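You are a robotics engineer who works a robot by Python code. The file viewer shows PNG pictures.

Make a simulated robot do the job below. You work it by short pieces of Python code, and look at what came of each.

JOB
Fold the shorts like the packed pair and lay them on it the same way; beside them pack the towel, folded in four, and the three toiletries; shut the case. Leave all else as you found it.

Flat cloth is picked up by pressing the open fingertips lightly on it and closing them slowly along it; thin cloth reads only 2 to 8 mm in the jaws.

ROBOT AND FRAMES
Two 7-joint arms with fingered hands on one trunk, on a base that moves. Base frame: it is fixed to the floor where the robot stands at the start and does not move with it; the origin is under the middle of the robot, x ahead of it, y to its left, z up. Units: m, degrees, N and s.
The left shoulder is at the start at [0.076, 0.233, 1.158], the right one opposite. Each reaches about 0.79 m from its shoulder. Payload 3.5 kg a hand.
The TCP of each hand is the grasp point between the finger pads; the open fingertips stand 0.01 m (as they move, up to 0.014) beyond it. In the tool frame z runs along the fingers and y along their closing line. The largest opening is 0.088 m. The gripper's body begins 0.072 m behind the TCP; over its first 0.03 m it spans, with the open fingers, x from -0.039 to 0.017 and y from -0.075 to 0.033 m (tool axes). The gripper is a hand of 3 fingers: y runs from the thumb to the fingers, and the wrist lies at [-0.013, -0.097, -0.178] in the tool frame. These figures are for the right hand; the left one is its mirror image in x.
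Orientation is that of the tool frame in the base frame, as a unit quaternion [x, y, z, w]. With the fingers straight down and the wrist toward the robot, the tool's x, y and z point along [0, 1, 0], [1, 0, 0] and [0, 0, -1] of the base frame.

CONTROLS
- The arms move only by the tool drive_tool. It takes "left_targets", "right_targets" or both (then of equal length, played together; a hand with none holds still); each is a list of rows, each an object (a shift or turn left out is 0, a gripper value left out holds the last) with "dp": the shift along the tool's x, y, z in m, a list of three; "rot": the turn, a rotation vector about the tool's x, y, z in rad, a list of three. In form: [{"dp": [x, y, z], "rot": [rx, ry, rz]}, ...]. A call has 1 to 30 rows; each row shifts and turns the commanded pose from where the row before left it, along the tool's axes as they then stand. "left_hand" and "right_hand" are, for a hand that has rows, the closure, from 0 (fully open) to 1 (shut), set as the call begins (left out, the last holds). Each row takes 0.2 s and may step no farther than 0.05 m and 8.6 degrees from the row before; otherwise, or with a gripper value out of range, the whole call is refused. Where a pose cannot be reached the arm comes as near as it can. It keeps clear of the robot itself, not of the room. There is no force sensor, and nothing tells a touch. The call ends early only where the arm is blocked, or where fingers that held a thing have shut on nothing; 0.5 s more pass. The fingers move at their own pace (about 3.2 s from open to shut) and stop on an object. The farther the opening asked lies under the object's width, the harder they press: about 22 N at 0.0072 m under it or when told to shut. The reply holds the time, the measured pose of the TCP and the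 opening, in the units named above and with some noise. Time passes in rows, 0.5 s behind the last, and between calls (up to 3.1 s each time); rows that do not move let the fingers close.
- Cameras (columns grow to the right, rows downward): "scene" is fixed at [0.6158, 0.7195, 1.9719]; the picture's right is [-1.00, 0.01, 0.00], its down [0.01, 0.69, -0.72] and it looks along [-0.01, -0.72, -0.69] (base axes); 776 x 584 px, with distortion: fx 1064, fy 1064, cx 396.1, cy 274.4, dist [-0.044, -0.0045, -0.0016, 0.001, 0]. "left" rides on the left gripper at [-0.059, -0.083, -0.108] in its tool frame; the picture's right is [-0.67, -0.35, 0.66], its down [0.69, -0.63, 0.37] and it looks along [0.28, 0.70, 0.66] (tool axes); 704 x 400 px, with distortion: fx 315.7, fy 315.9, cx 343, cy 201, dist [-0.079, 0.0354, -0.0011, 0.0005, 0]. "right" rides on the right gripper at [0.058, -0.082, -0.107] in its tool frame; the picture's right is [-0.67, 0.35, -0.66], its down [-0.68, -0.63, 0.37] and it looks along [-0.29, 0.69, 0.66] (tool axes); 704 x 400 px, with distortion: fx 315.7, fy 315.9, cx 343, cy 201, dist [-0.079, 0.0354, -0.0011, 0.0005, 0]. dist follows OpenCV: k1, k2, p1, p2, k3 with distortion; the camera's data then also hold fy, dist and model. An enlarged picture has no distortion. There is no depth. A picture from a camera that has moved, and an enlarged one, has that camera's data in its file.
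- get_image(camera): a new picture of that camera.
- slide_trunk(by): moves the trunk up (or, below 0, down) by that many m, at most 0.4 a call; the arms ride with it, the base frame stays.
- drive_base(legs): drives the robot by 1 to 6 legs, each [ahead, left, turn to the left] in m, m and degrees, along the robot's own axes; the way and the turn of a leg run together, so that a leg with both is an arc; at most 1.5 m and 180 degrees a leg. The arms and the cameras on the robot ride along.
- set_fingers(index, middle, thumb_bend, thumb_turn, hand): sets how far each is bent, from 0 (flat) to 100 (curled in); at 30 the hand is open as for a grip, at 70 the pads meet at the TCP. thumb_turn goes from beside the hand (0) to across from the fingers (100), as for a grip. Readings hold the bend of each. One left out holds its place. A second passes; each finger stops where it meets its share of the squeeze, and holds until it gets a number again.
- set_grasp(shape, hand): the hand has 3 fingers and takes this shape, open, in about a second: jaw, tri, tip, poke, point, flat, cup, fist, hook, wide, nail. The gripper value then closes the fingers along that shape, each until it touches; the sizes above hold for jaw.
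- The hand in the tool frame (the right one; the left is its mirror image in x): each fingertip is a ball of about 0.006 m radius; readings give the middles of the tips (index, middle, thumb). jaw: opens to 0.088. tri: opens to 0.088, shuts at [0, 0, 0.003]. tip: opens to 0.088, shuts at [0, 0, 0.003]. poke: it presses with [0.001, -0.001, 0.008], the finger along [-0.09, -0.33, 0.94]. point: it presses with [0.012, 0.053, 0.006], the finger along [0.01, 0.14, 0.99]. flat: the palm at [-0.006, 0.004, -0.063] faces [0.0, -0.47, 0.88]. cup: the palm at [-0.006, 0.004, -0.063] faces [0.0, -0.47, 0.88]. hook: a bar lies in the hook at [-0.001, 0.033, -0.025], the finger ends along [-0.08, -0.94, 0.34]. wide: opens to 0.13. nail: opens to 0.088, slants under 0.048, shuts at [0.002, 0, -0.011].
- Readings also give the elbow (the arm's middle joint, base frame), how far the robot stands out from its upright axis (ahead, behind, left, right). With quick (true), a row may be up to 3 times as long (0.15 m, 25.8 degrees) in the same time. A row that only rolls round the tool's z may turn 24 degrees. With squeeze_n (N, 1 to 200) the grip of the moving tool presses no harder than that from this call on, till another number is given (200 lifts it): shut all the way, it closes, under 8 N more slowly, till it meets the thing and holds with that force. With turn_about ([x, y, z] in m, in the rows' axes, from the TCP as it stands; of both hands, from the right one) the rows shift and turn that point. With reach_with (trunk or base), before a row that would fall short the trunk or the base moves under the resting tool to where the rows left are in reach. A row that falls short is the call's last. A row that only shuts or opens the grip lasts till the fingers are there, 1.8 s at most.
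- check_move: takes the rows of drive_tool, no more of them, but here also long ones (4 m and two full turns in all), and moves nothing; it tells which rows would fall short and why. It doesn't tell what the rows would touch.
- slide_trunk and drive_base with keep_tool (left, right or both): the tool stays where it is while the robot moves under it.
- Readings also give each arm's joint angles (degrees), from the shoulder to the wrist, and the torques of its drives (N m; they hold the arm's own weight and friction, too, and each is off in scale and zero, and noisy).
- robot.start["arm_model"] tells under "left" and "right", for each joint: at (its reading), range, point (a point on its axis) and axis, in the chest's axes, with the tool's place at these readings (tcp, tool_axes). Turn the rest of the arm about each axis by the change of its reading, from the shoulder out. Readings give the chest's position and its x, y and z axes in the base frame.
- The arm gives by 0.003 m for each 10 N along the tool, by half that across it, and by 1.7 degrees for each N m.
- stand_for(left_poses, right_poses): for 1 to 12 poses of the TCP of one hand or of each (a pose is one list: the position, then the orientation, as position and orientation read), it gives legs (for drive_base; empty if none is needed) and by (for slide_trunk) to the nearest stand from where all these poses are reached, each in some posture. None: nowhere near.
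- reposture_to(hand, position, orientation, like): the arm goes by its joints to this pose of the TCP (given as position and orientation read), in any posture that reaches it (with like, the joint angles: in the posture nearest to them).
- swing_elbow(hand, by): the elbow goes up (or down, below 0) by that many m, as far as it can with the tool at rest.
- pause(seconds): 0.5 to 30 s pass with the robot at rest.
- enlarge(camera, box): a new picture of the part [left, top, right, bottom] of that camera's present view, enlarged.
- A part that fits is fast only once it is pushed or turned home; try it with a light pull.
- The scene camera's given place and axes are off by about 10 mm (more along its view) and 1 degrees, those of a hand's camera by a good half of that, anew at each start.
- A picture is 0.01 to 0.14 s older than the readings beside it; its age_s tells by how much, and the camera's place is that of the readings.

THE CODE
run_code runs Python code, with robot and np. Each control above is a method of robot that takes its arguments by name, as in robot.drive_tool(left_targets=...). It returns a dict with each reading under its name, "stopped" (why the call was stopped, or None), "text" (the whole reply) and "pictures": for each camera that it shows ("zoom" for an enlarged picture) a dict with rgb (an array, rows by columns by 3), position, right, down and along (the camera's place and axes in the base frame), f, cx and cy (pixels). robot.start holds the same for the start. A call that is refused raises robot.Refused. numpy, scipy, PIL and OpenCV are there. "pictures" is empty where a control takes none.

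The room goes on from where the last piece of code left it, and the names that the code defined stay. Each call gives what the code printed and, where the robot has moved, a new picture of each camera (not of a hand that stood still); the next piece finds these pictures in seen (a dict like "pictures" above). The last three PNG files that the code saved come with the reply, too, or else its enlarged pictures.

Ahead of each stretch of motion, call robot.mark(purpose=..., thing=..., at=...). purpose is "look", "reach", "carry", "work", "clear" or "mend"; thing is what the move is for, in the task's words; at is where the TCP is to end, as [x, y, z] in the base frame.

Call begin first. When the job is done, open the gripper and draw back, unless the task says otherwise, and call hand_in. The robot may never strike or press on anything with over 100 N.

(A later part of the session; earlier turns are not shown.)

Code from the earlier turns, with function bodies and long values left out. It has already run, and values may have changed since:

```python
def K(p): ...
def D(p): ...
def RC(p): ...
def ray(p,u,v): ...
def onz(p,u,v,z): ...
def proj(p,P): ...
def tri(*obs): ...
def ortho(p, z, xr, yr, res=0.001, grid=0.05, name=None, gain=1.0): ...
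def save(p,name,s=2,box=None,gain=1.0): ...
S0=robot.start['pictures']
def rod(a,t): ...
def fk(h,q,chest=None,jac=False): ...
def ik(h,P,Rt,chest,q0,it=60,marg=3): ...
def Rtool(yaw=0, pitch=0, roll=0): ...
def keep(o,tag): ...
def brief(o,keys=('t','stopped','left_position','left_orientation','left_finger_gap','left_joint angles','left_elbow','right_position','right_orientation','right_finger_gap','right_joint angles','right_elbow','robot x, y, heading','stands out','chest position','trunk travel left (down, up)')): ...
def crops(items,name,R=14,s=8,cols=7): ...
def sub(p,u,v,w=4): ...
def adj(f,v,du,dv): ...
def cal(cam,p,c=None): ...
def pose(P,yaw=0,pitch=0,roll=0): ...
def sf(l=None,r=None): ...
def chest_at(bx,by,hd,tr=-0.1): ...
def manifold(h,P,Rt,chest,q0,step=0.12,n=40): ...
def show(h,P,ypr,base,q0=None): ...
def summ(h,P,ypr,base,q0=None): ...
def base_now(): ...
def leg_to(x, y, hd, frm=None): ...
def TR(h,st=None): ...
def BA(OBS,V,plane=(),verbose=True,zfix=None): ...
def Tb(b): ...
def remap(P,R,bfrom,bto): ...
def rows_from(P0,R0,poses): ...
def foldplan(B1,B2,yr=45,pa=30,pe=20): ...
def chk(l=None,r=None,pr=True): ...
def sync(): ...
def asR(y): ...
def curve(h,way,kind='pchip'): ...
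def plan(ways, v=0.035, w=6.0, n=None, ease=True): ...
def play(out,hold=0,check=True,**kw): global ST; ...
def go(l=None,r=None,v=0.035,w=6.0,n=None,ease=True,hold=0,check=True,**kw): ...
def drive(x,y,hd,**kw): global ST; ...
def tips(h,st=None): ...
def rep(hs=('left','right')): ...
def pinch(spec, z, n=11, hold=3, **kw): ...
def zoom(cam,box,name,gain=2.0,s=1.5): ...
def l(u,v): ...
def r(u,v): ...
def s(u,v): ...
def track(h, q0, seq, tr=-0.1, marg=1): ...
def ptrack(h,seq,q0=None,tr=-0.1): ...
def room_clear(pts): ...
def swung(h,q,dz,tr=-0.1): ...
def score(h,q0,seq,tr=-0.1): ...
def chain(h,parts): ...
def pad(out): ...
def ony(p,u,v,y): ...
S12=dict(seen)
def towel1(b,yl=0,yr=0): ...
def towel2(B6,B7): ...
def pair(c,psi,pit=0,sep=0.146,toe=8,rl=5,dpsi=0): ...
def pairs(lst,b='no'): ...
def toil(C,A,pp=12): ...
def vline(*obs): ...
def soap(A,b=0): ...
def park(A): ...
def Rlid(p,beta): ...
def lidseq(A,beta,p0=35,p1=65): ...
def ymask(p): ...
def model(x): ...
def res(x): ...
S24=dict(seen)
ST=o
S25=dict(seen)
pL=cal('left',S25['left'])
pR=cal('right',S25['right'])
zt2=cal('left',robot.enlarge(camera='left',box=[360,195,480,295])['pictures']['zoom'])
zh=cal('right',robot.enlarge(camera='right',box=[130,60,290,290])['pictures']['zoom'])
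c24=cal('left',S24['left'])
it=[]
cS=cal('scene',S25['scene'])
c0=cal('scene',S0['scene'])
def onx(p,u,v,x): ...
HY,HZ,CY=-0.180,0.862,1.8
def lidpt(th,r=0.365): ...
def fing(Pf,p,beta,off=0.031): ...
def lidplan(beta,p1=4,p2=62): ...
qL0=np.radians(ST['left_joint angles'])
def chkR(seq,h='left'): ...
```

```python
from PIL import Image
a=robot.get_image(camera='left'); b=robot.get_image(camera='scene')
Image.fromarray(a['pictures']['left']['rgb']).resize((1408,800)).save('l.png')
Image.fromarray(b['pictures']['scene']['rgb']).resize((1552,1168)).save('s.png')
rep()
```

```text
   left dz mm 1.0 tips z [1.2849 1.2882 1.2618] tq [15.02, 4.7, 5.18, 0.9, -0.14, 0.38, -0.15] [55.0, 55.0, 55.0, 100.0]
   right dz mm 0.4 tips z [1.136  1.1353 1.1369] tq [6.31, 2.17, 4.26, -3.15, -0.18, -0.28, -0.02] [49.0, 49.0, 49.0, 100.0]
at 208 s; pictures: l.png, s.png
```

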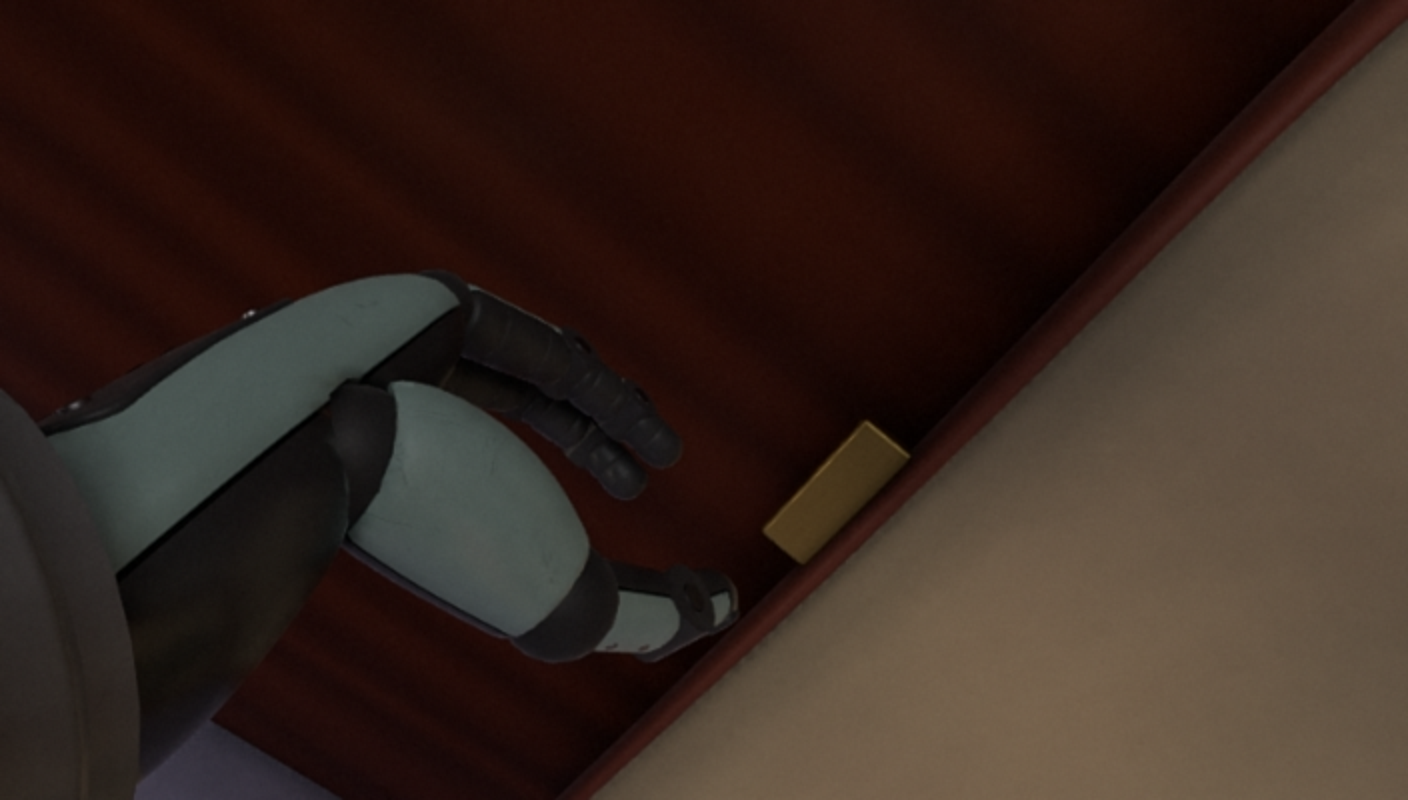

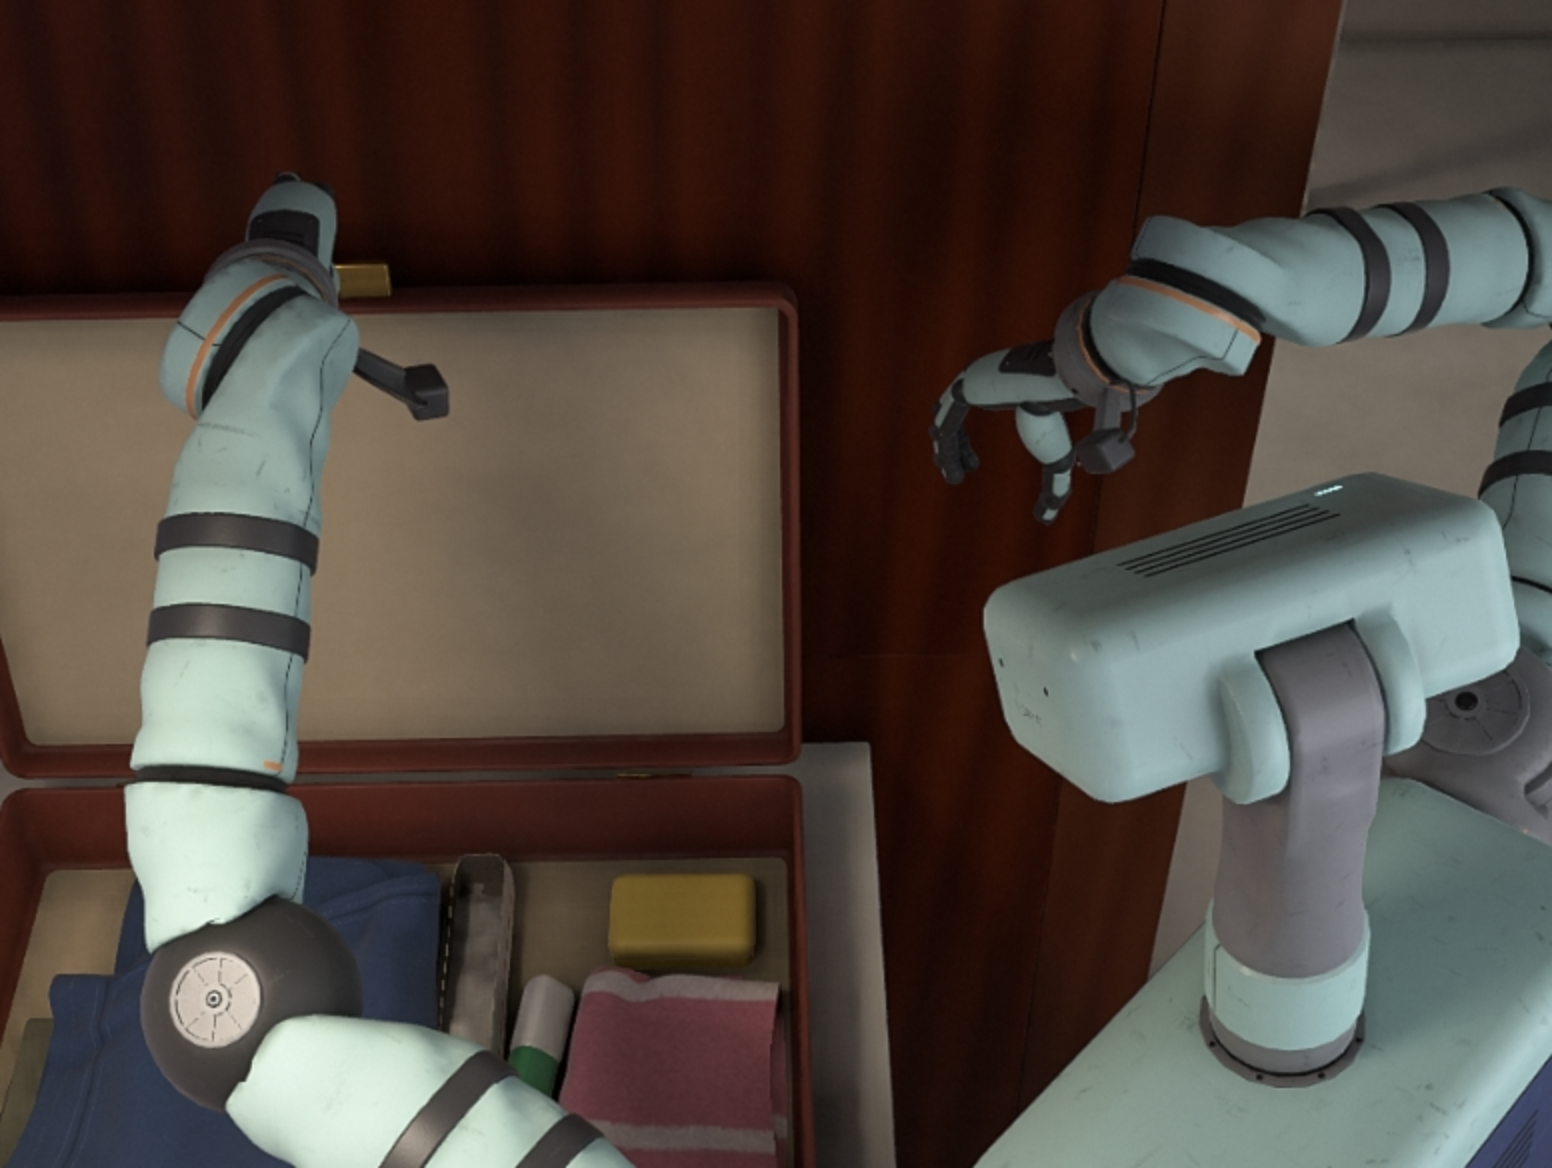

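```python
BETA=18
chkR(lidplan(BETA,p1=7)[:-1])
pL0=robot.get_image(camera='left')['pictures']['left']
P,R=fing([0.888,-0.282,1.248],30,BETA)
robot.mark(purpose='reach',thing='lid of the case',at=[float(x) for x in P])
o=go([(P,R)],None,v=0.02,w=4,left_hand=0.42,hold=1)
print(tips('left')); rep(['left'])
```

```text
ok
left at [ 0.8832 -0.2544  1.2355] err mm [-1.1 -0.3  1.1] deg 0.3 gap 0.0499 q [106.9, 25.4, -50.6, 49.2, 75.8, -55.9, 18.6] elbow [0.802, 0.181, 1.226]
["left joints allow a turn about the tool's z of: [20.0, -70.0]"]
[[ 0.8807 -0.2839  1.2464]
 [ 0.8938 -0.2807  1.2515]
 [ 0.8836 -0.2269  1.2187]]
   left dz mm 1.1 tips z [1.2464 1.2515 1.2187] tq [16.14, 4.7, 4.3, 1.33, -0.14, 0.4, -0.09] [47.0, 47.0, 49.0, 100.0]
at 210 s; pictures: scene, left
```

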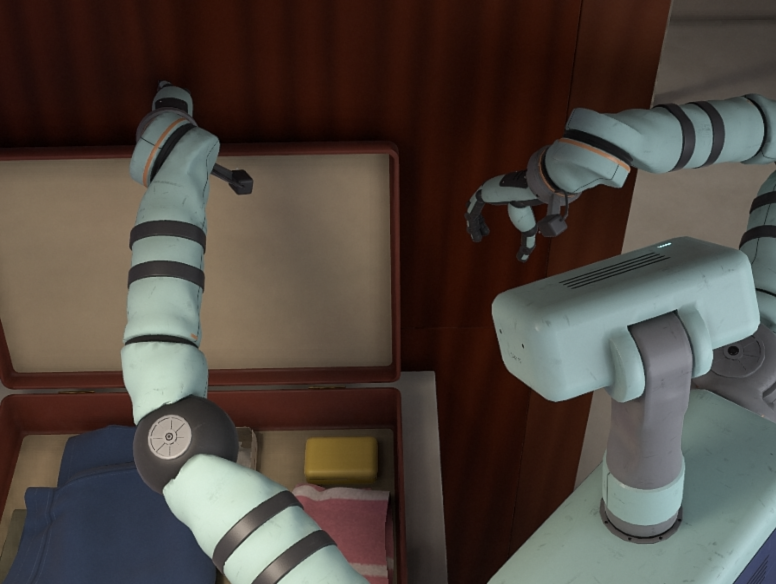

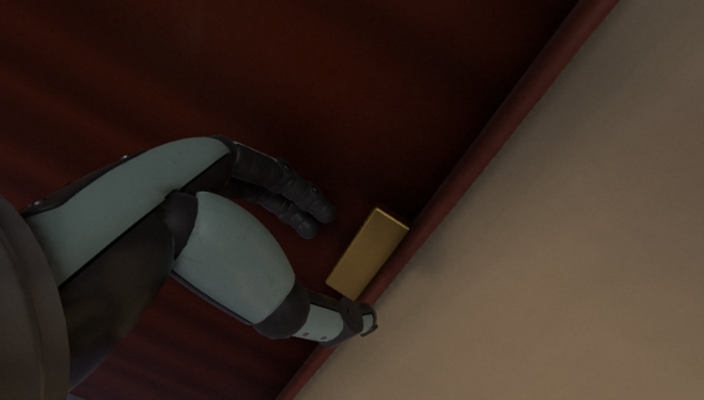

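```python
pL1=seen['left']
z=zoom('left',[270,160,450,340],'z1.png',gain=2.2,s=1.5)
print(z['rgb'].shape)
im=Image.fromarray(np.clip(pL0['rgb'][190:300,360:480].astype(float)*2.2,0,255).astype(np.uint8)).resize((960,880),Image.BICUBIC); im.save('z0.png')
im=Image.fromarray(np.clip(pL1['rgb'][190:310,300:420].astype(float)*2.2,0,255).astype(np.uint8)).resize((960,960),Image.BICUBIC); im.save('z2.png')
print(proj(cal('left',pL1),tips('left')))
```

```text
(397, 704, 3)
[[327.4452 216.0791]
 [308.2953 232.1713]
 [361.1848 325.4193]]
at 210 s; pictures: z1.png, z0.png, z2.png
```

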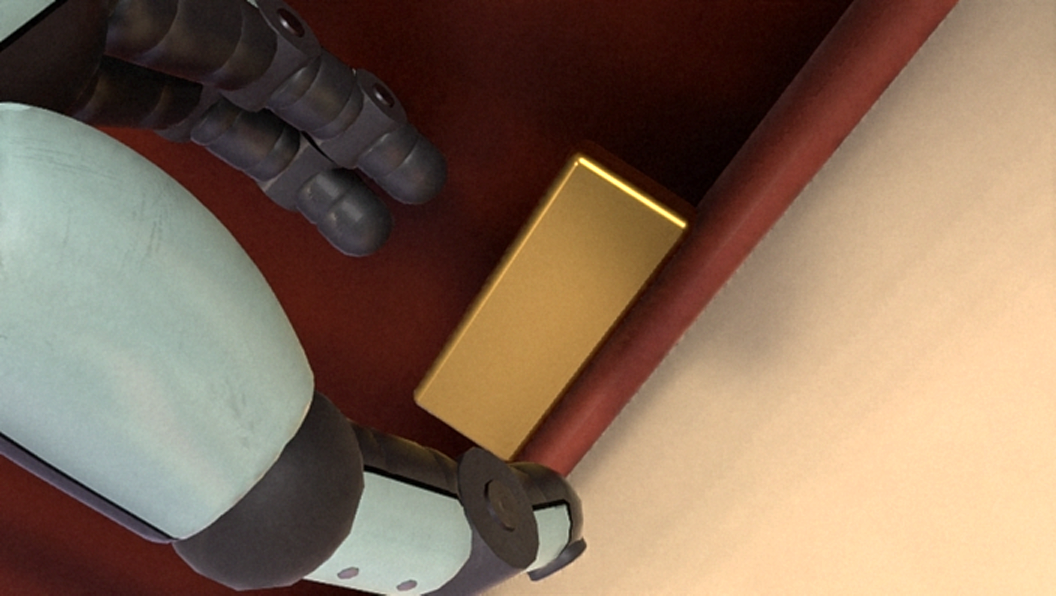

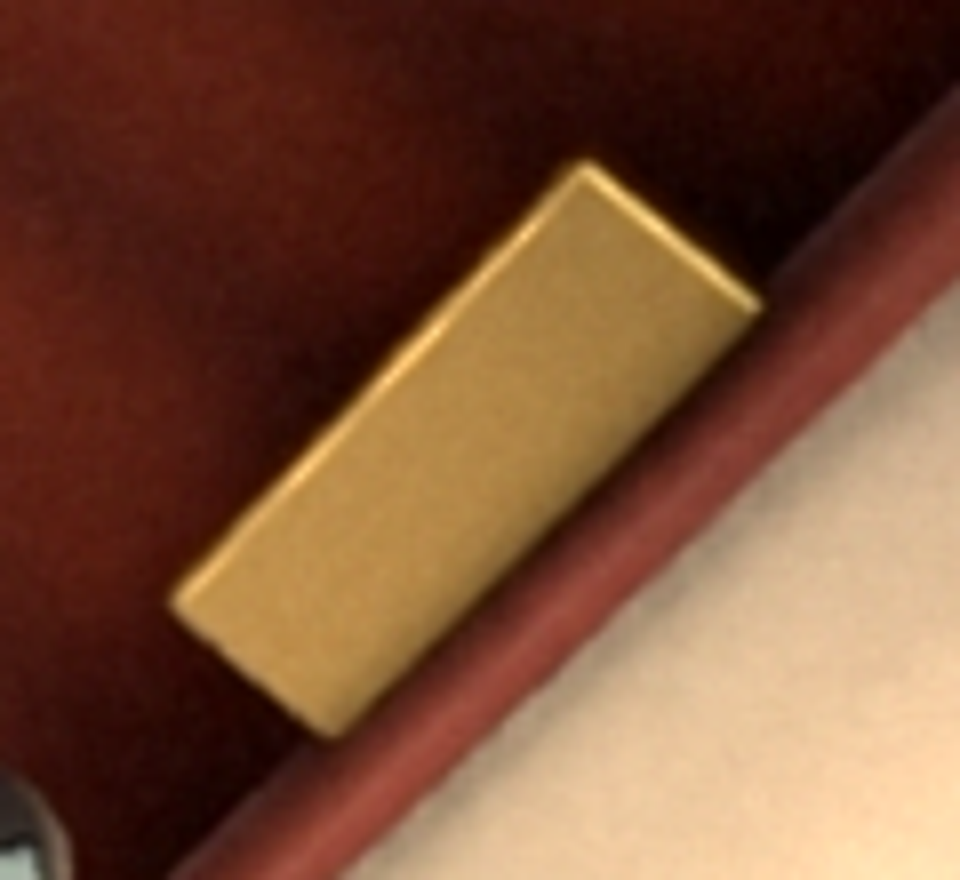

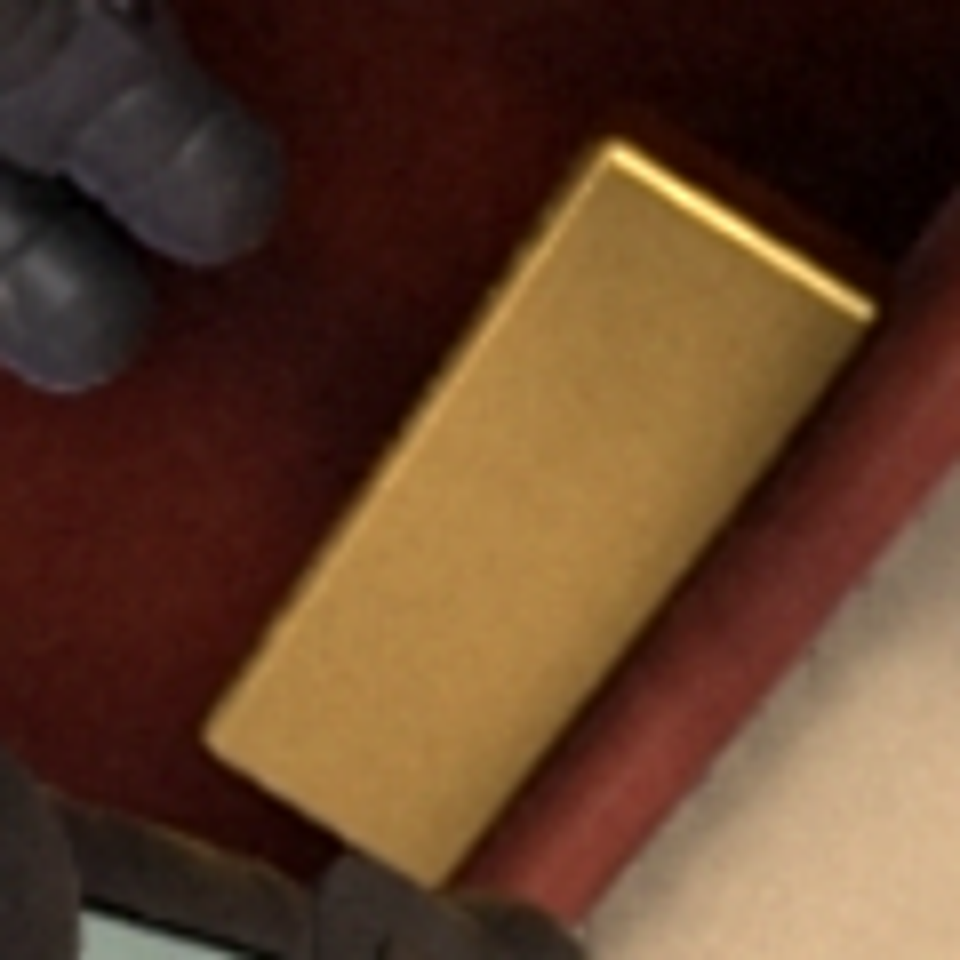

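```python
for nm,f in (('cal',lambda p:cal('left',p)),('raw',lambda p:p)):
    c0,c1=f(pL0),f(pL1)
    A=tri((c0,432.6,209.75),(c1,376,207.4)); B=tri((c0,381,264.75),(c1,325.1,282)); C=tri((c0,454.75,227.9),(c1,409.1,228.6))
    print(nm,A,B,C,np.linalg.norm(A[0]-B[0]))
    for y in (-0.26,-0.27,-0.28):
        a=ony(c1,376,207.4,y); b=ony(c1,325.1,282,y+0.0018); print('  ',y,a,b,np.linalg.norm(a-b))
    print(c1['position'],proj(c1,tips('left')))
```

```text
cal (array([ 0.8595, -0.2787,  1.2279]), [0.0, 0.0]) (array([ 0.9175, -0.2752,  1.2289]), [0.0001, 0.0001]) (array([ 0.8593, -0.2742,  1.2087]), [0.0001, 0.0001]) 0.05812174841988751
   -0.26 [ 0.8494 -0.26    1.2328] [ 0.9007 -0.2582  1.2334] 0.051288321283537275
   -0.27 [ 0.8548 -0.27    1.2302] [ 0.9105 -0.2682  1.2308] 0.05575996539091589
   -0.28 [ 0.8602 -0.28    1.2276] [ 0.9204 -0.2782  1.2282] 0.06023201203176358
[ 0.7855 -0.1415  1.2638] [[327.4452 216.0791]
 [308.2953 232.1713]
 [361.1848 325.4193]]
raw (array([ 0.8673, -0.2827,  1.2298]), [0.0007, 0.0007]) (array([ 0.9255, -0.278 ,  1.2324]), [0.0006, 0.0006]) (array([ 0.8679, -0.279 ,  1.2098]), [0.0006, 0.0006]) 0.058527452809757366
   -0.26 [ 0.8544 -0.26    1.2362] [ 0.9053 -0.2582  1.2378] 0.050987809662804105
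   -0.27 [ 0.8599 -0.27    1.2336] [ 0.9153 -0.2682  1.2354] 0.0554851684980457
   -0.28 [ 0.8654 -0.28    1.2311] [ 0.9253 -0.2782  1.2329] 0.05998294189450233
[ 0.79   -0.1428  1.2662] [[337.2362 212.7255]
 [317.9445 229.5619]
 [376.4511 323.0347]]
at 210 s; pictures: none, as the robot has not moved
```

```python
import cv2
c0,c1=cal('left',pL0),cal('left',pL1)
print(onx(c1,379.75,202,0.8595), onx(c1,300+897/8-.5,190+268/8-.5,0.8595))
def samp(c,X):
    uv=proj(c,X.reshape(-1,3)).astype(np.float32).reshape(X.shape[0],X.shape[1],2)
    im=cv2.GaussianBlur(c['rgb'].astype(np.float32),(0,0),1.5)
    return cv2.remap(im,uv[...,0],uv[...,1],cv2.INTER_LINEAR,borderValue=(-1,-1,-1)),uv
best=[]
for (xa,xb,za,zb) in ((0.70,0.85,1.24,1.33),(0.72,0.80,1.24,1.30),(0.95,1.15,1.225,1.26)):
  res=[]
  for y in np.arange(-0.35,-0.27,0.004):
    xs=np.arange(xa,xb,0.001); zs=np.arange(za,zb,0.001)
    X=np.stack(np.meshgrid(xs,zs),-1); X=np.stack([X[...,0],np.full(X.shape[:2],y)+(X[...,0]-0.888)*0.02,X[...,1]],-1)
    a,_=samp(c0,X); b,_=samp(c1,X)
    m=(a[...,0]>0)&(b[...,0]>0)&(a[...,0]>1.8*a[...,1])&(b[...,0]>1.8*b[...,1])
    m=cv2.erode(m.astype(np.uint8),np.ones((5,5)))>0
    def hp(v):
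        v=np.log(np.maximum(v[...,0],1)); w=m.astype(np.float32)
        return v-cv2.GaussianBlur(v*w,(0,0),12)/np.maximum(cv2.GaussianBlur(w,(0,0),12),1e-3)
    if m.sum()>200: res.append((round(float(y),3),round(float(np.corrcoef(hp(a)[m],hp(b)[m])[0,1]),2),int(m.sum())))
  print(res)
Image.fromarray(np.clip(np.vstack([pL0['rgb'],pL1['rgb']]).astype(float)*3.5,0,255).astype(np.uint8)).save('both.png')
```

```text
[ 0.8595 -0.2859  1.226 ] [ 0.8595 -0.2812  1.2067]
[(-0.35, 0.87, 5943), (-0.346, 0.88, 5906), (-0.342, 0.89, 5898), (-0.338, 0.9, 5859), (-0.334, 0.91, 5844), (-0.33, 0.92, 5815), (-0.326, 0.93, 5796), (-0.322, 0.94, 5768), (-0.318, 0.94, 5748), (-0.314, 0.95, 5724), (-0.31, 0.95, 5702), (-0.306, 0.95, 5678), (-0.302, 0.94, 5654), (-0.298, 0.94, 5633), (-0.294, 0.93, 5609), (-0.29, 0.92, 5590), (-0.286, 0.91, 5561), (-0.282, 0.9, 5544), (-0.278, 0.88, 5516), (-0.274, 0.85, 5501)]
[(-0.35, 0.88, 1390), (-0.346, 0.9, 1358), (-0.342, 0.91, 1358), (-0.338, 0.92, 1329), (-0.334, 0.93, 1321), (-0.33, 0.94, 1297), (-0.326, 0.96, 1285), (-0.322, 0.96, 1268), (-0.318, 0.97, 1254), (-0.314, 0.98, 1236), (-0.31, 0.98, 1220), (-0.306, 0.98, 1207), (-0.302, 0.97, 1189), (-0.298, 0.97, 1175), (-0.294, 0.96, 1156), (-0.29, 0.95, 1146), (-0.286, 0.93, 1126), (-0.282, 0.91, 1114), (-0.278, 0.89, 1093), (-0.274, 0.87, 1085)]
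[(-0.35, -0.6, 2026), (-0.346, -0.59, 2173), (-0.342, -0.49, 2288), (-0.338, -0.32, 2356), (-0.334, -0.27, 2431), (-0.33, -0.19, 2503), (-0.326, 0.05, 2572), (-0.322, 0.32, 2660), (-0.318, 0.47, 2750), (-0.314, 0.62, 2858), (-0.31, 0.79, 2978), (-0.306, 0.92, 3106), (-0.302, 0.97, 3167), (-0.298, 0.91, 3124), (-0.294, 0.75, 3029), (-0.29, 0.51, 2886), (-0.286, 0.23, 2739), (-0.282, -0.04, 2597), (-0.278, -0.25, 2445), (-0.274, -0.37, 2303)]
at 210 s; pictures: both.png
```

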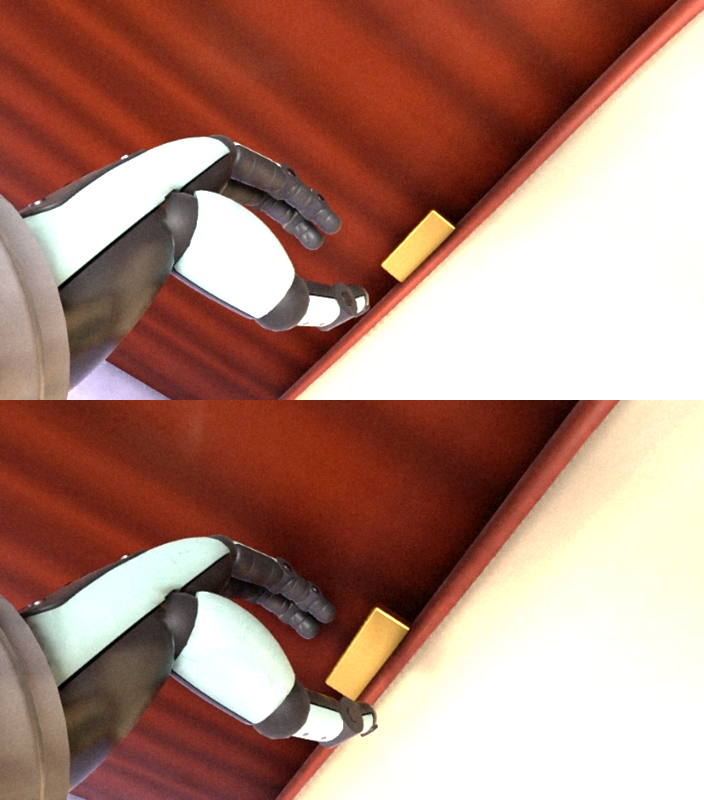

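```python
def edgepts(c,kind):
    im=c['rgb'].astype(float); pts=[]
    for v in range(20,390,6):
        row=cv2.GaussianBlur(im[v-1:v+2].mean(0)[None],(0,0),0.8)[0]
        g=row[:,1]/np.maximum(row[:,0],1)
        # from the right: first place where beige turns red
        u=700
        if g[u]<0.7: continue
        while u>250 and g[u]>0.62: u-=1
        if u>250 and g[u-4]<0.55: pts.append((u+(0.62-g[u])/(g[u+1]-g[u]),v))
    return np.array(pts)
planes=[]
for c in (c0,c1):
    e=edgepts(c,0); D_=np.array([ray(c,u,v) for u,v in e]); D_/=np.linalg.norm(D_,axis=1)[:,None]
    keep=np.ones(len(e),bool)
    for it in range(4):
        n=np.linalg.svd(D_[keep])[2][-1]; r=np.abs(D_@n); keep=r<max(2*np.median(r),0.002)
    planes.append((n,n@np.array(c['position']))); print(len(e),keep.sum(),n,c['position'])
A_=np.array([planes[0][0],planes[1][0],[1,0,0]]); 
for x in (0.85,0.888,0.95): print(np.linalg.solve(A_,[planes[0][1],planes[1][1],x]))
# rim's upper outline near the tab, on the planes y=const
for y in (-0.245,-0.25,-0.255,-0.26): print(y,ony(c1,409.1,228.6,y),ony(c1,300+440/8,190+885/8,y))
```

```text
62 62 [ 0.0102 -0.4675  0.884 ] [ 0.7993 -0.0721  1.3053]
59 55 [-0.0084  0.4392 -0.8983] [ 0.7855 -0.1415  1.2638]
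[ 0.85   -0.2632  1.2037]
[ 0.888  -0.2612  1.2043]
[ 0.95   -0.2579  1.2053]
-0.245 [ 0.843  -0.245   1.2209] [ 0.8905 -0.245   1.2199]
-0.25 [ 0.8458 -0.25    1.2189] [ 0.8956 -0.25    1.2178]
-0.255 [ 0.8486 -0.255   1.2168] [ 0.9006 -0.255   1.2157]
-0.26 [ 0.8514 -0.26    1.2147] [ 0.9057 -0.26    1.2135]
at 210 s; pictures: none, as the robot has not moved
```

```python
P1,R1=fing([0.889,-0.2915,1.238],30,BETA); P2,R2=fing([0.889,-0.2920,1.218],30,BETA)
robot.mark(purpose='reach',thing='lid of the case',at=[float(x) for x in P2])
o=go([(P1,R1),(P2,R2)],None,v=0.008,w=4)
print(tips('left')); rep(['left'])
pL2=robot.get_image(camera='left')['pictures']['left']
z=zoom('left',[250,150,450,350],'z1.png',gain=2.2,s=1.5)
```

```text
left at [ 0.8845 -0.2615  1.2065] err mm [-0.8  2.6  2.1] deg 0.6 gap 0.0493 q [104.1, 24.1, -51.6, 49.6, 72.1, -52.3, 19.3] elbow [0.803, 0.177, 1.2079]
["left joints allow a turn about the tool's z of: [20.0, -70.0]"]
[[ 0.882  -0.2909  1.2177]
 [ 0.8959 -0.287   1.2212]
 [ 0.8849 -0.2342  1.1894]]
   left dz mm 2.1 tips z [1.2177 1.2212 1.1894] tq [14.91, 2.97, 3.87, 1.88, 0.17, 0.48, -0.11] [47.0, 48.0, 48.0, 100.0]
at 211 s; pictures: scene, left, z1.png
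```

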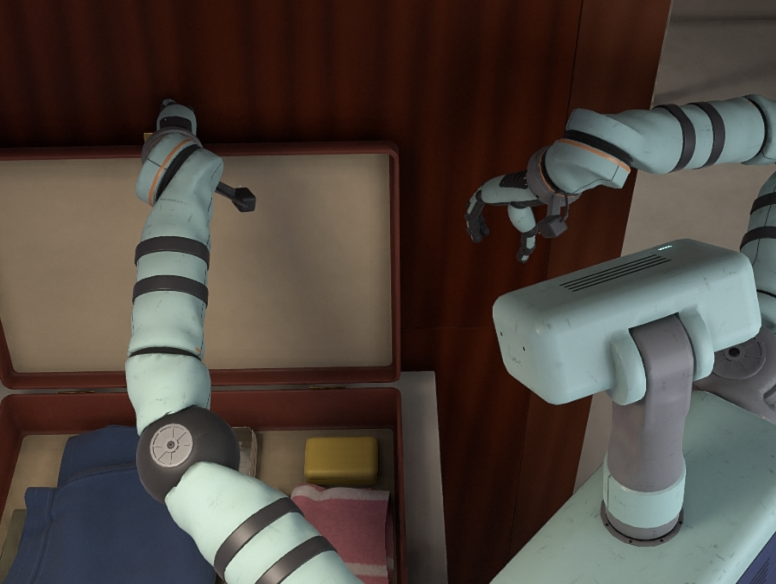

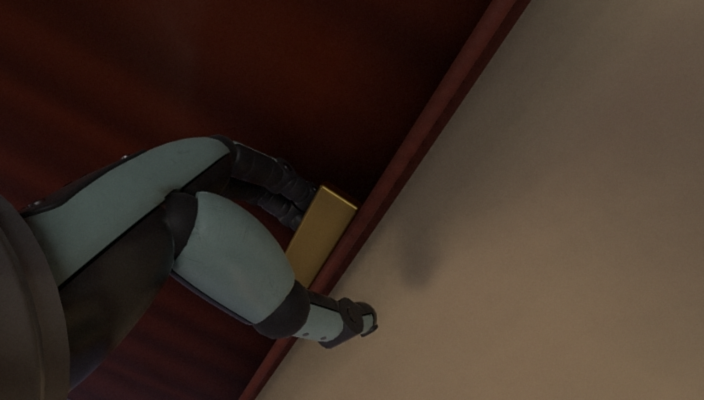

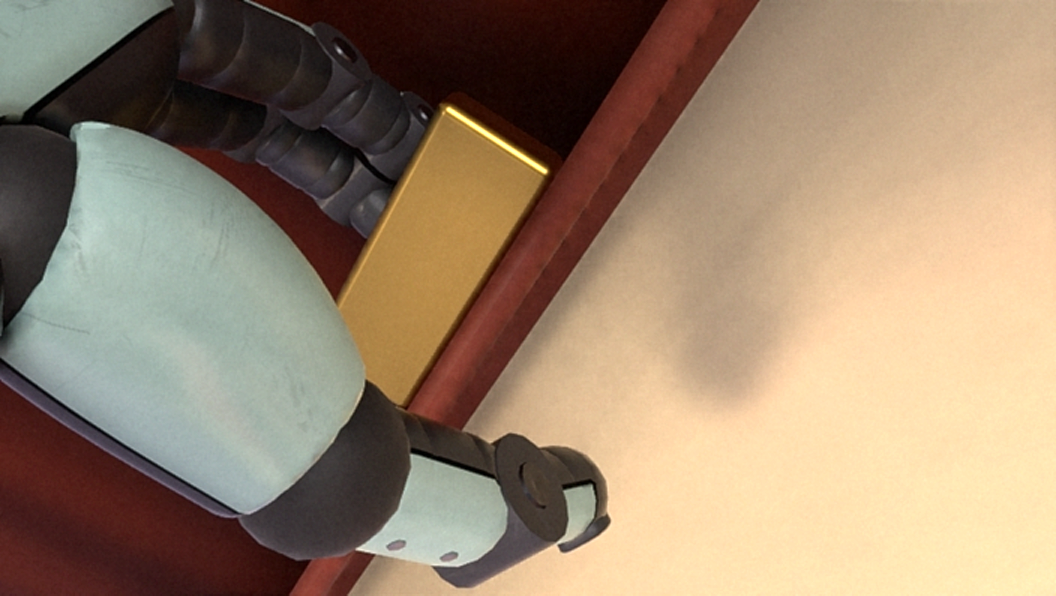

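```python
w=[fing(lidpt(103.5,0.3725),25,BETA),fing(lidpt(99.5,0.372),14,BETA),(lidpt(91,0.372),Rlid(4,BETA))]
for P,R in w: print(P, (P+R@[0.002,0.031,0.003]), (P+R@[0,-0.031,0.003]))
seq=[(P,R,None) for P,R in w]
for th in (75,55,35,18,2.6): seq.append((lidpt(th,0.371),Rlid(4+58*(91-th)/88.4,BETA),None))
chkR(seq)
robot.mark(purpose='work',thing='lid of the case',at=[float(x) for x in w[-1][0]])
o=go(w,None,v=0.014,w=4.5)
print(tips('left')); rep(['left'])
pL3=robot.get_image(camera='left')['pictures']['left']
z=zoom('left',[250,150,450,350],'z1.png',gain=2.2,s=1.5)
```

```text
[ 0.887  -0.238   1.2131] [ 0.8907 -0.267   1.2242] [ 0.8871 -0.2111  1.1974]
[ 0.8861 -0.2109  1.2236] [ 0.8899 -0.2414  1.2289] [ 0.8861 -0.1815  1.2133]
[ 0.8882 -0.1865  1.2339] [ 0.892  -0.2175  1.2339] [ 0.8882 -0.1558  1.2289]
ok
left at [ 0.8868 -0.187   1.2345] err mm [-1.4 -0.5  0.6] deg 0.2 gap 0.0506 q [116.1, 22.6, -49.2, 34.6, 96.7, -89.9, 12.9] elbow [0.772, 0.171, 1.27]
["left joints allow a turn about the tool's z of: [0.0, -70.0]"]
[[ 0.8845 -0.2183  1.2315]
 [ 0.8974 -0.2172  1.2364]
 [ 0.8869 -0.1549  1.2314]]
   left dz mm 0.6 tips z [1.2315 1.2364 1.2314] tq [16.02, 5.76, 2.78, 1.55, -0.26, 0.21, -0.06] [47.0, 47.0, 47.0, 100.0]
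at 213 s; pictures: scene, left, z1.png
```

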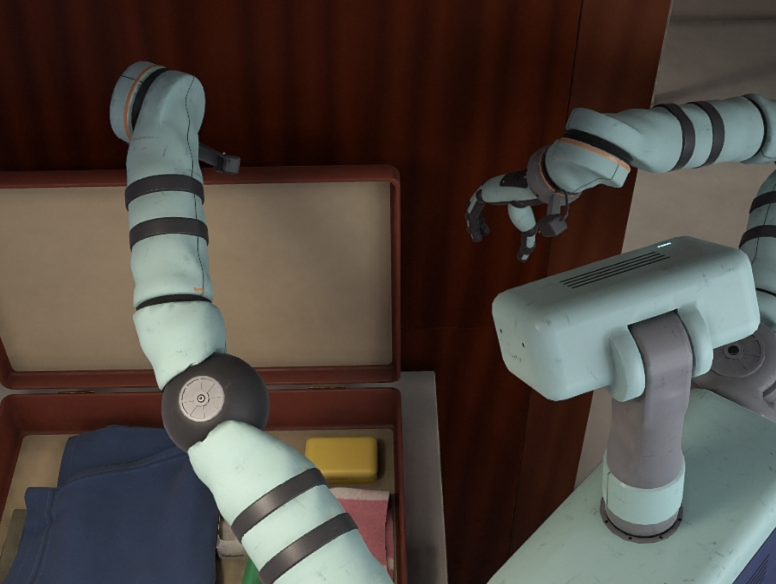

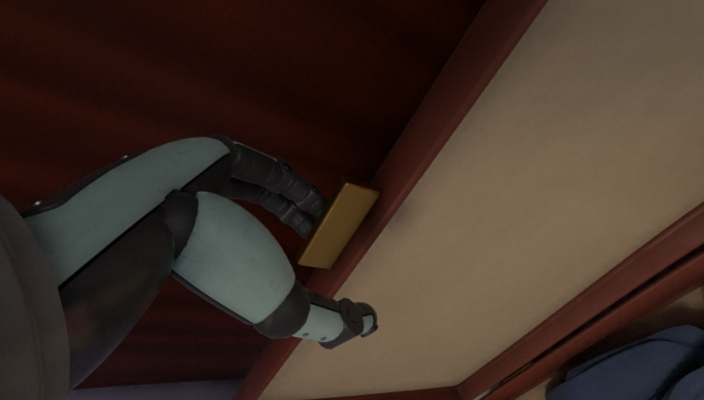

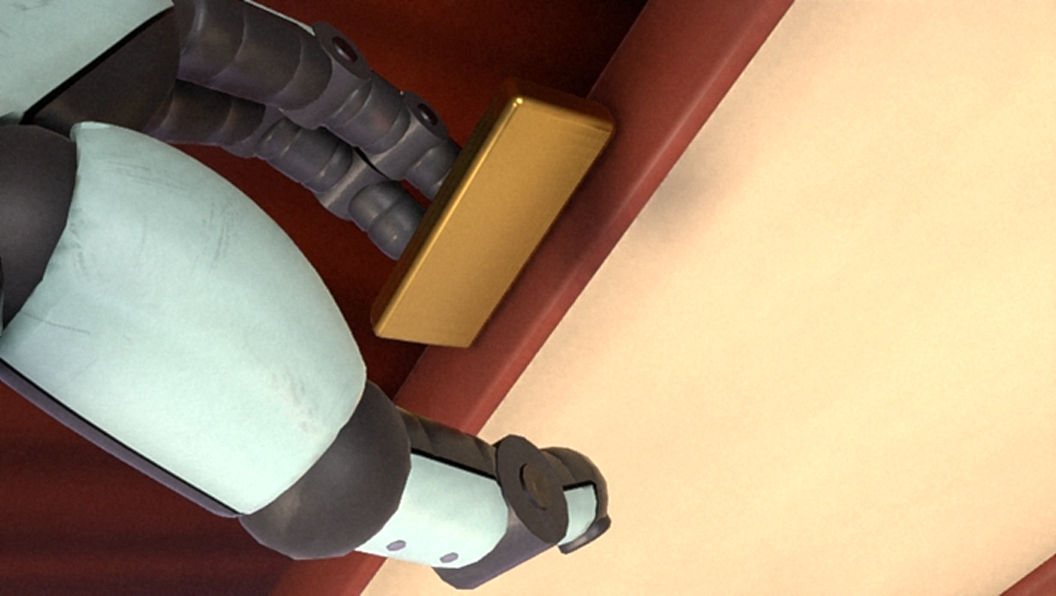

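```python
cz=cal('left',pL3)
zz=dict(z); 
def zc(z,p):
    # apply the same calibration as for the full picture
    c=cal('left',p); M=RC(c).T@np.linalg.inv(RC(p).T)
    q=dict(z); q['position']=c['position']
    for k in ('right','down','along'): q[k]=M@np.array(z[k])
    return q
q=zc(z,pL3)
for nm,(u,v),x in (('A',(518,96),0.8575),('B',(375,333),0.9155),('C',(614,122),0.8572),('D',(470,346),0.9152)):
    X=onx(q,u/1.5,v/1.5,x); print(nm,X,np.hypot(X[1]-HY,X[2]-HZ))
print(proj(q,tips('left'))*1.5)
```

```text
A [ 0.8575 -0.2128  1.2357] 0.37515364098896536
B [ 0.9155 -0.2099  1.2373] 0.3765351416879474
C [ 0.8572 -0.2123  1.216 ] 0.3554907785022495
D [ 0.9152 -0.2088  1.2166] 0.35573692054507505
[[461.3453 194.2613]
 [410.4714 241.9523]
 [560.7776 518.1925]]
at 213 s; pictures: none, as the robot has not moved
```

```python
o=go([(lidpt(91,0.3695),Rlid(4,BETA))],None,n=3,hold=5,left_hand=1.0,squeeze_n=8)
print(tips('left')); rep(['left'])
pL4=robot.get_image(camera='left')['pictures']['left']
z=zoom('left',[250,170,450,370],'z1.png',gain=2.2,s=1.5)
```

```text
left at [ 0.8861 -0.1866  1.234 ] err mm [-2.1 -0.2  2.6] deg 0.3 gap 0.0085 q [115.8, 22.9, -49.3, 35.6, 96.4, -89.8, 13.5] elbow [0.774, 0.172, 1.268]
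["left joints allow a turn about the tool's z of: [10.0, -70.0]"]
[[ 0.8833 -0.2066  1.231 ]
 [ 0.897  -0.2076  1.235 ]
 [ 0.8871 -0.1913  1.2338]]
   left dz mm 2.6 tips z [1.231  1.235  1.2338] tq [13.66, 4.72, 2.63, 0.98, 0.05, -0.07, -0.1] [57.0, 56.0, 70.0, 100.0]
at 220 s; pictures: scene, left, z1.png
```

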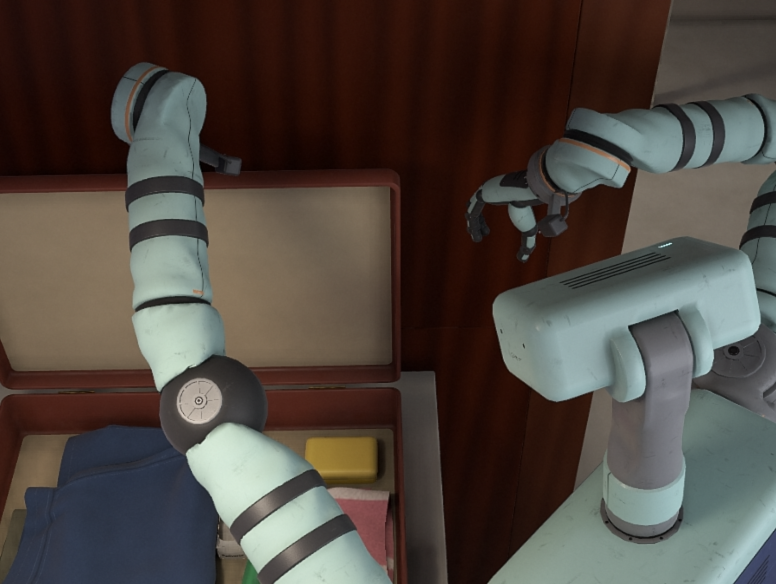

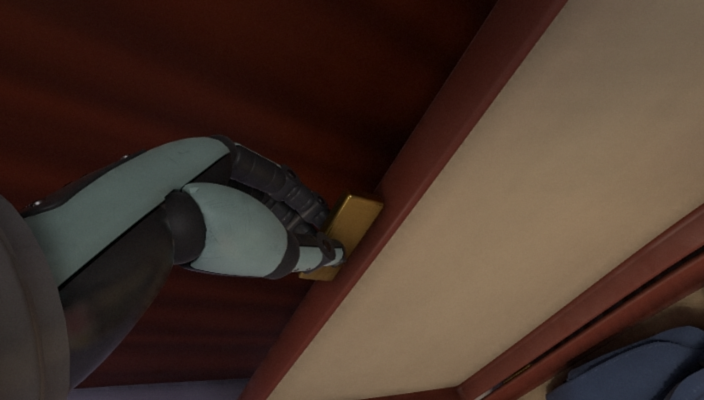

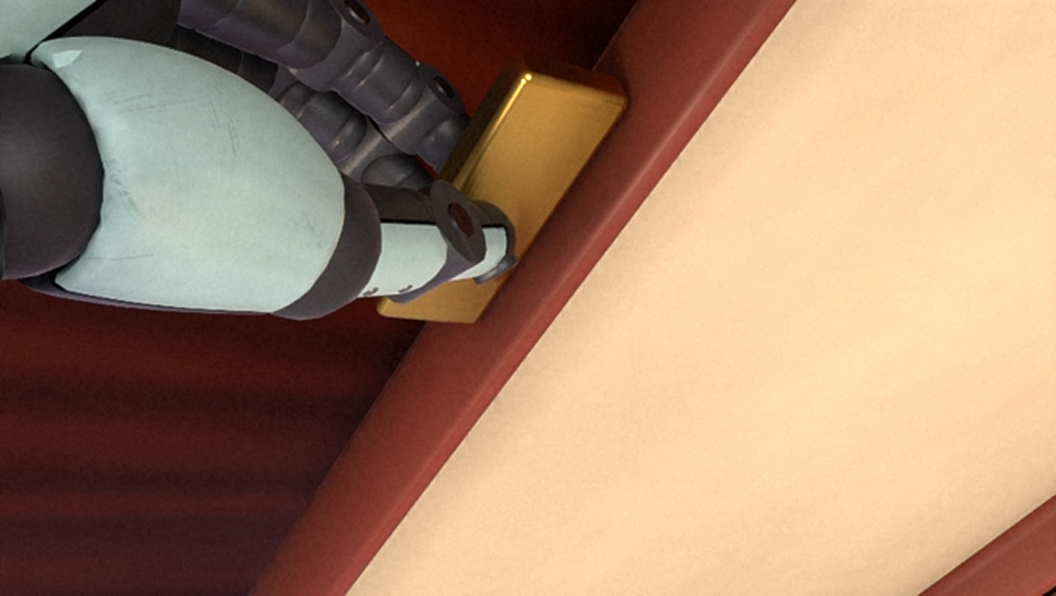

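```python
zl=zoom('left',[450,310,610,400],'z1.png',gain=3.0,s=1.5)
zs=zoom('scene',[10,345,130,435],'z2.png',gain=2.5,s=1.5)
ps=robot.get_image(camera='scene')['pictures']['scene']
def zc(z,p,cam='left'):
    c=cal(cam,p); M=RC(c).T@np.linalg.inv(RC(p).T)
    q=dict(z); q['position']=c['position']
    for k in ('right','down','along'): q[k]=M@np.array(z[k])
    return q
ql=zc(zl,pL4); qs=zc(zs,ps,'scene')
Hl=lambda x,y=HY,z_=HZ: np.array([x,y+(x-0.888)*np.tan(np.radians(CY)),z_])
print(proj(ql,[Hl(x) for x in (1.0,1.03,1.06,1.09)])*1.5, proj(qs,[Hl(x) for x in (1.0,1.03,1.06,1.09)])*1.5)
ft=np.array(ST['left_fingertips']); G=(ft[:2].mean(0)+ft[2])/2; print(G)
```

```text
[[670.0004 302.7647]
 [556.2924 378.2526]
 [450.48   448.4988]
 [351.7684 514.031 ]] [[1019.4018  426.0138]
 [ 805.2422  430.6934]
 [ 590.9076  435.3769]
 [ 376.3979  440.0643]]
[0.0015 0.0126 0.0021]
at 220 s; pictures: z1.png, z2.png
```

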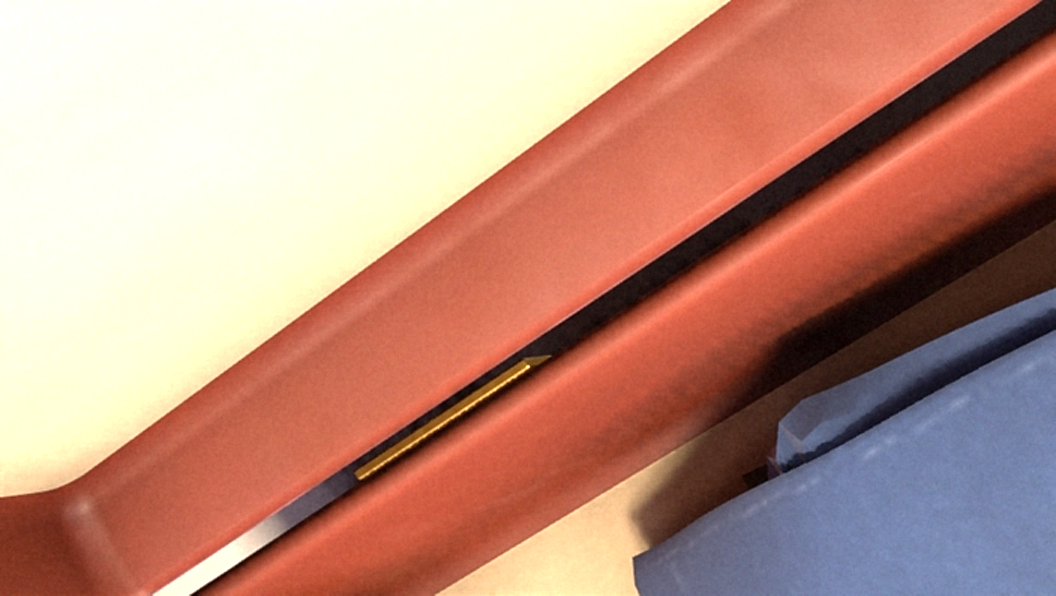

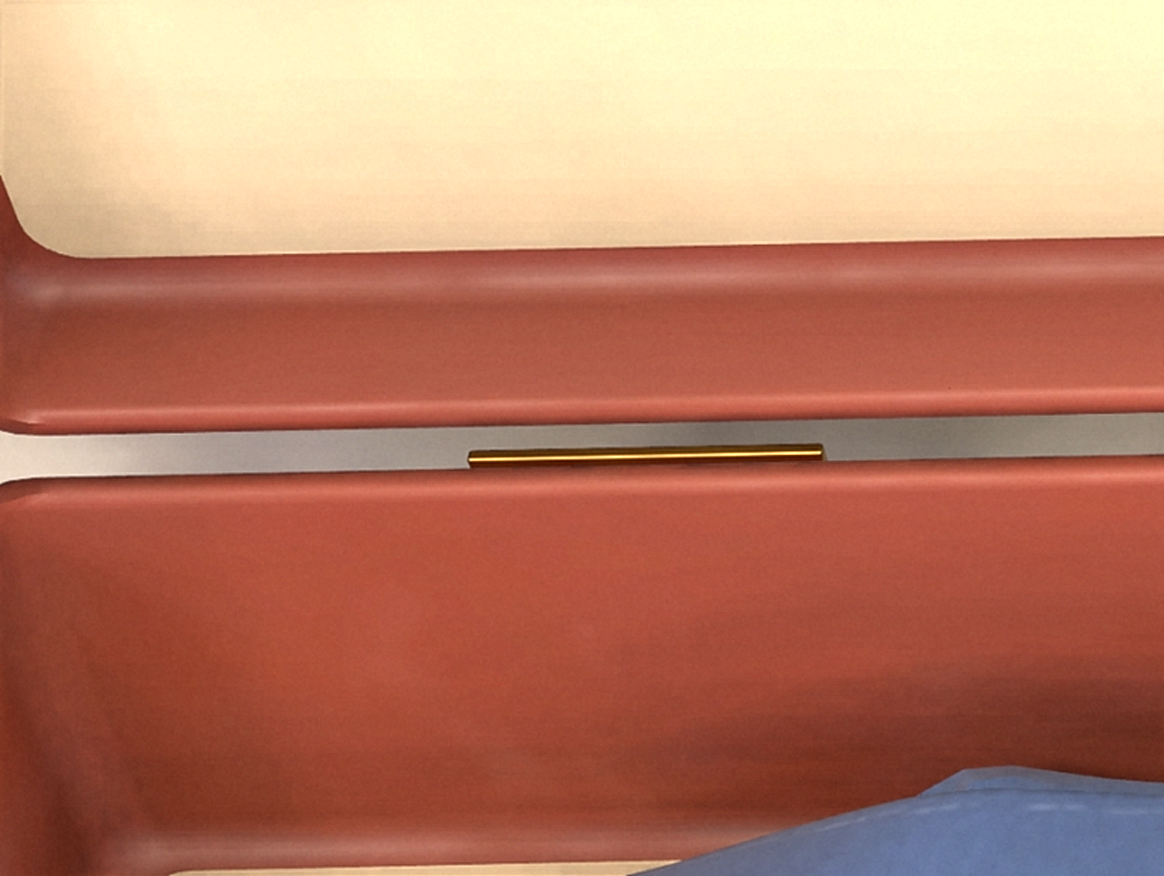

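```python
HY=-0.186
P0,R0=TR('left'); g=P0+R0@G; th0=np.degrees(np.arctan2(g[2]-HZ,g[1]-HY)); print(g,th0,np.hypot(g[2]-HZ,g[1]-HY))
def arcpose(th,r=None,pf=None,beta=BETA):
    r=np.interp(th,[3,60,92],[0.369,0.370,0.3705]) if r is None else r
    p=np.interp(th,*pf)
    R=Rlid(p,beta); return (lidpt(th,r)-R@G,R)
PF1=([3,20,35,55,92],[64,60,53,39,4])
PF2=([3,92],[62,4])
for pf in (PF1,PF2):
    seq=[arcpose(th,pf=pf)+(None,) for th in (85,75,65,55,45,35,27,20,12,3)]
    chkR(seq)
```

```text
[ 0.8886 -0.1992  1.2334] 92.03634890238853 0.3716227594027345
ok
ok
(h, seq, q0=None, tr=-0.1)
at 220 s; pictures: scene
```

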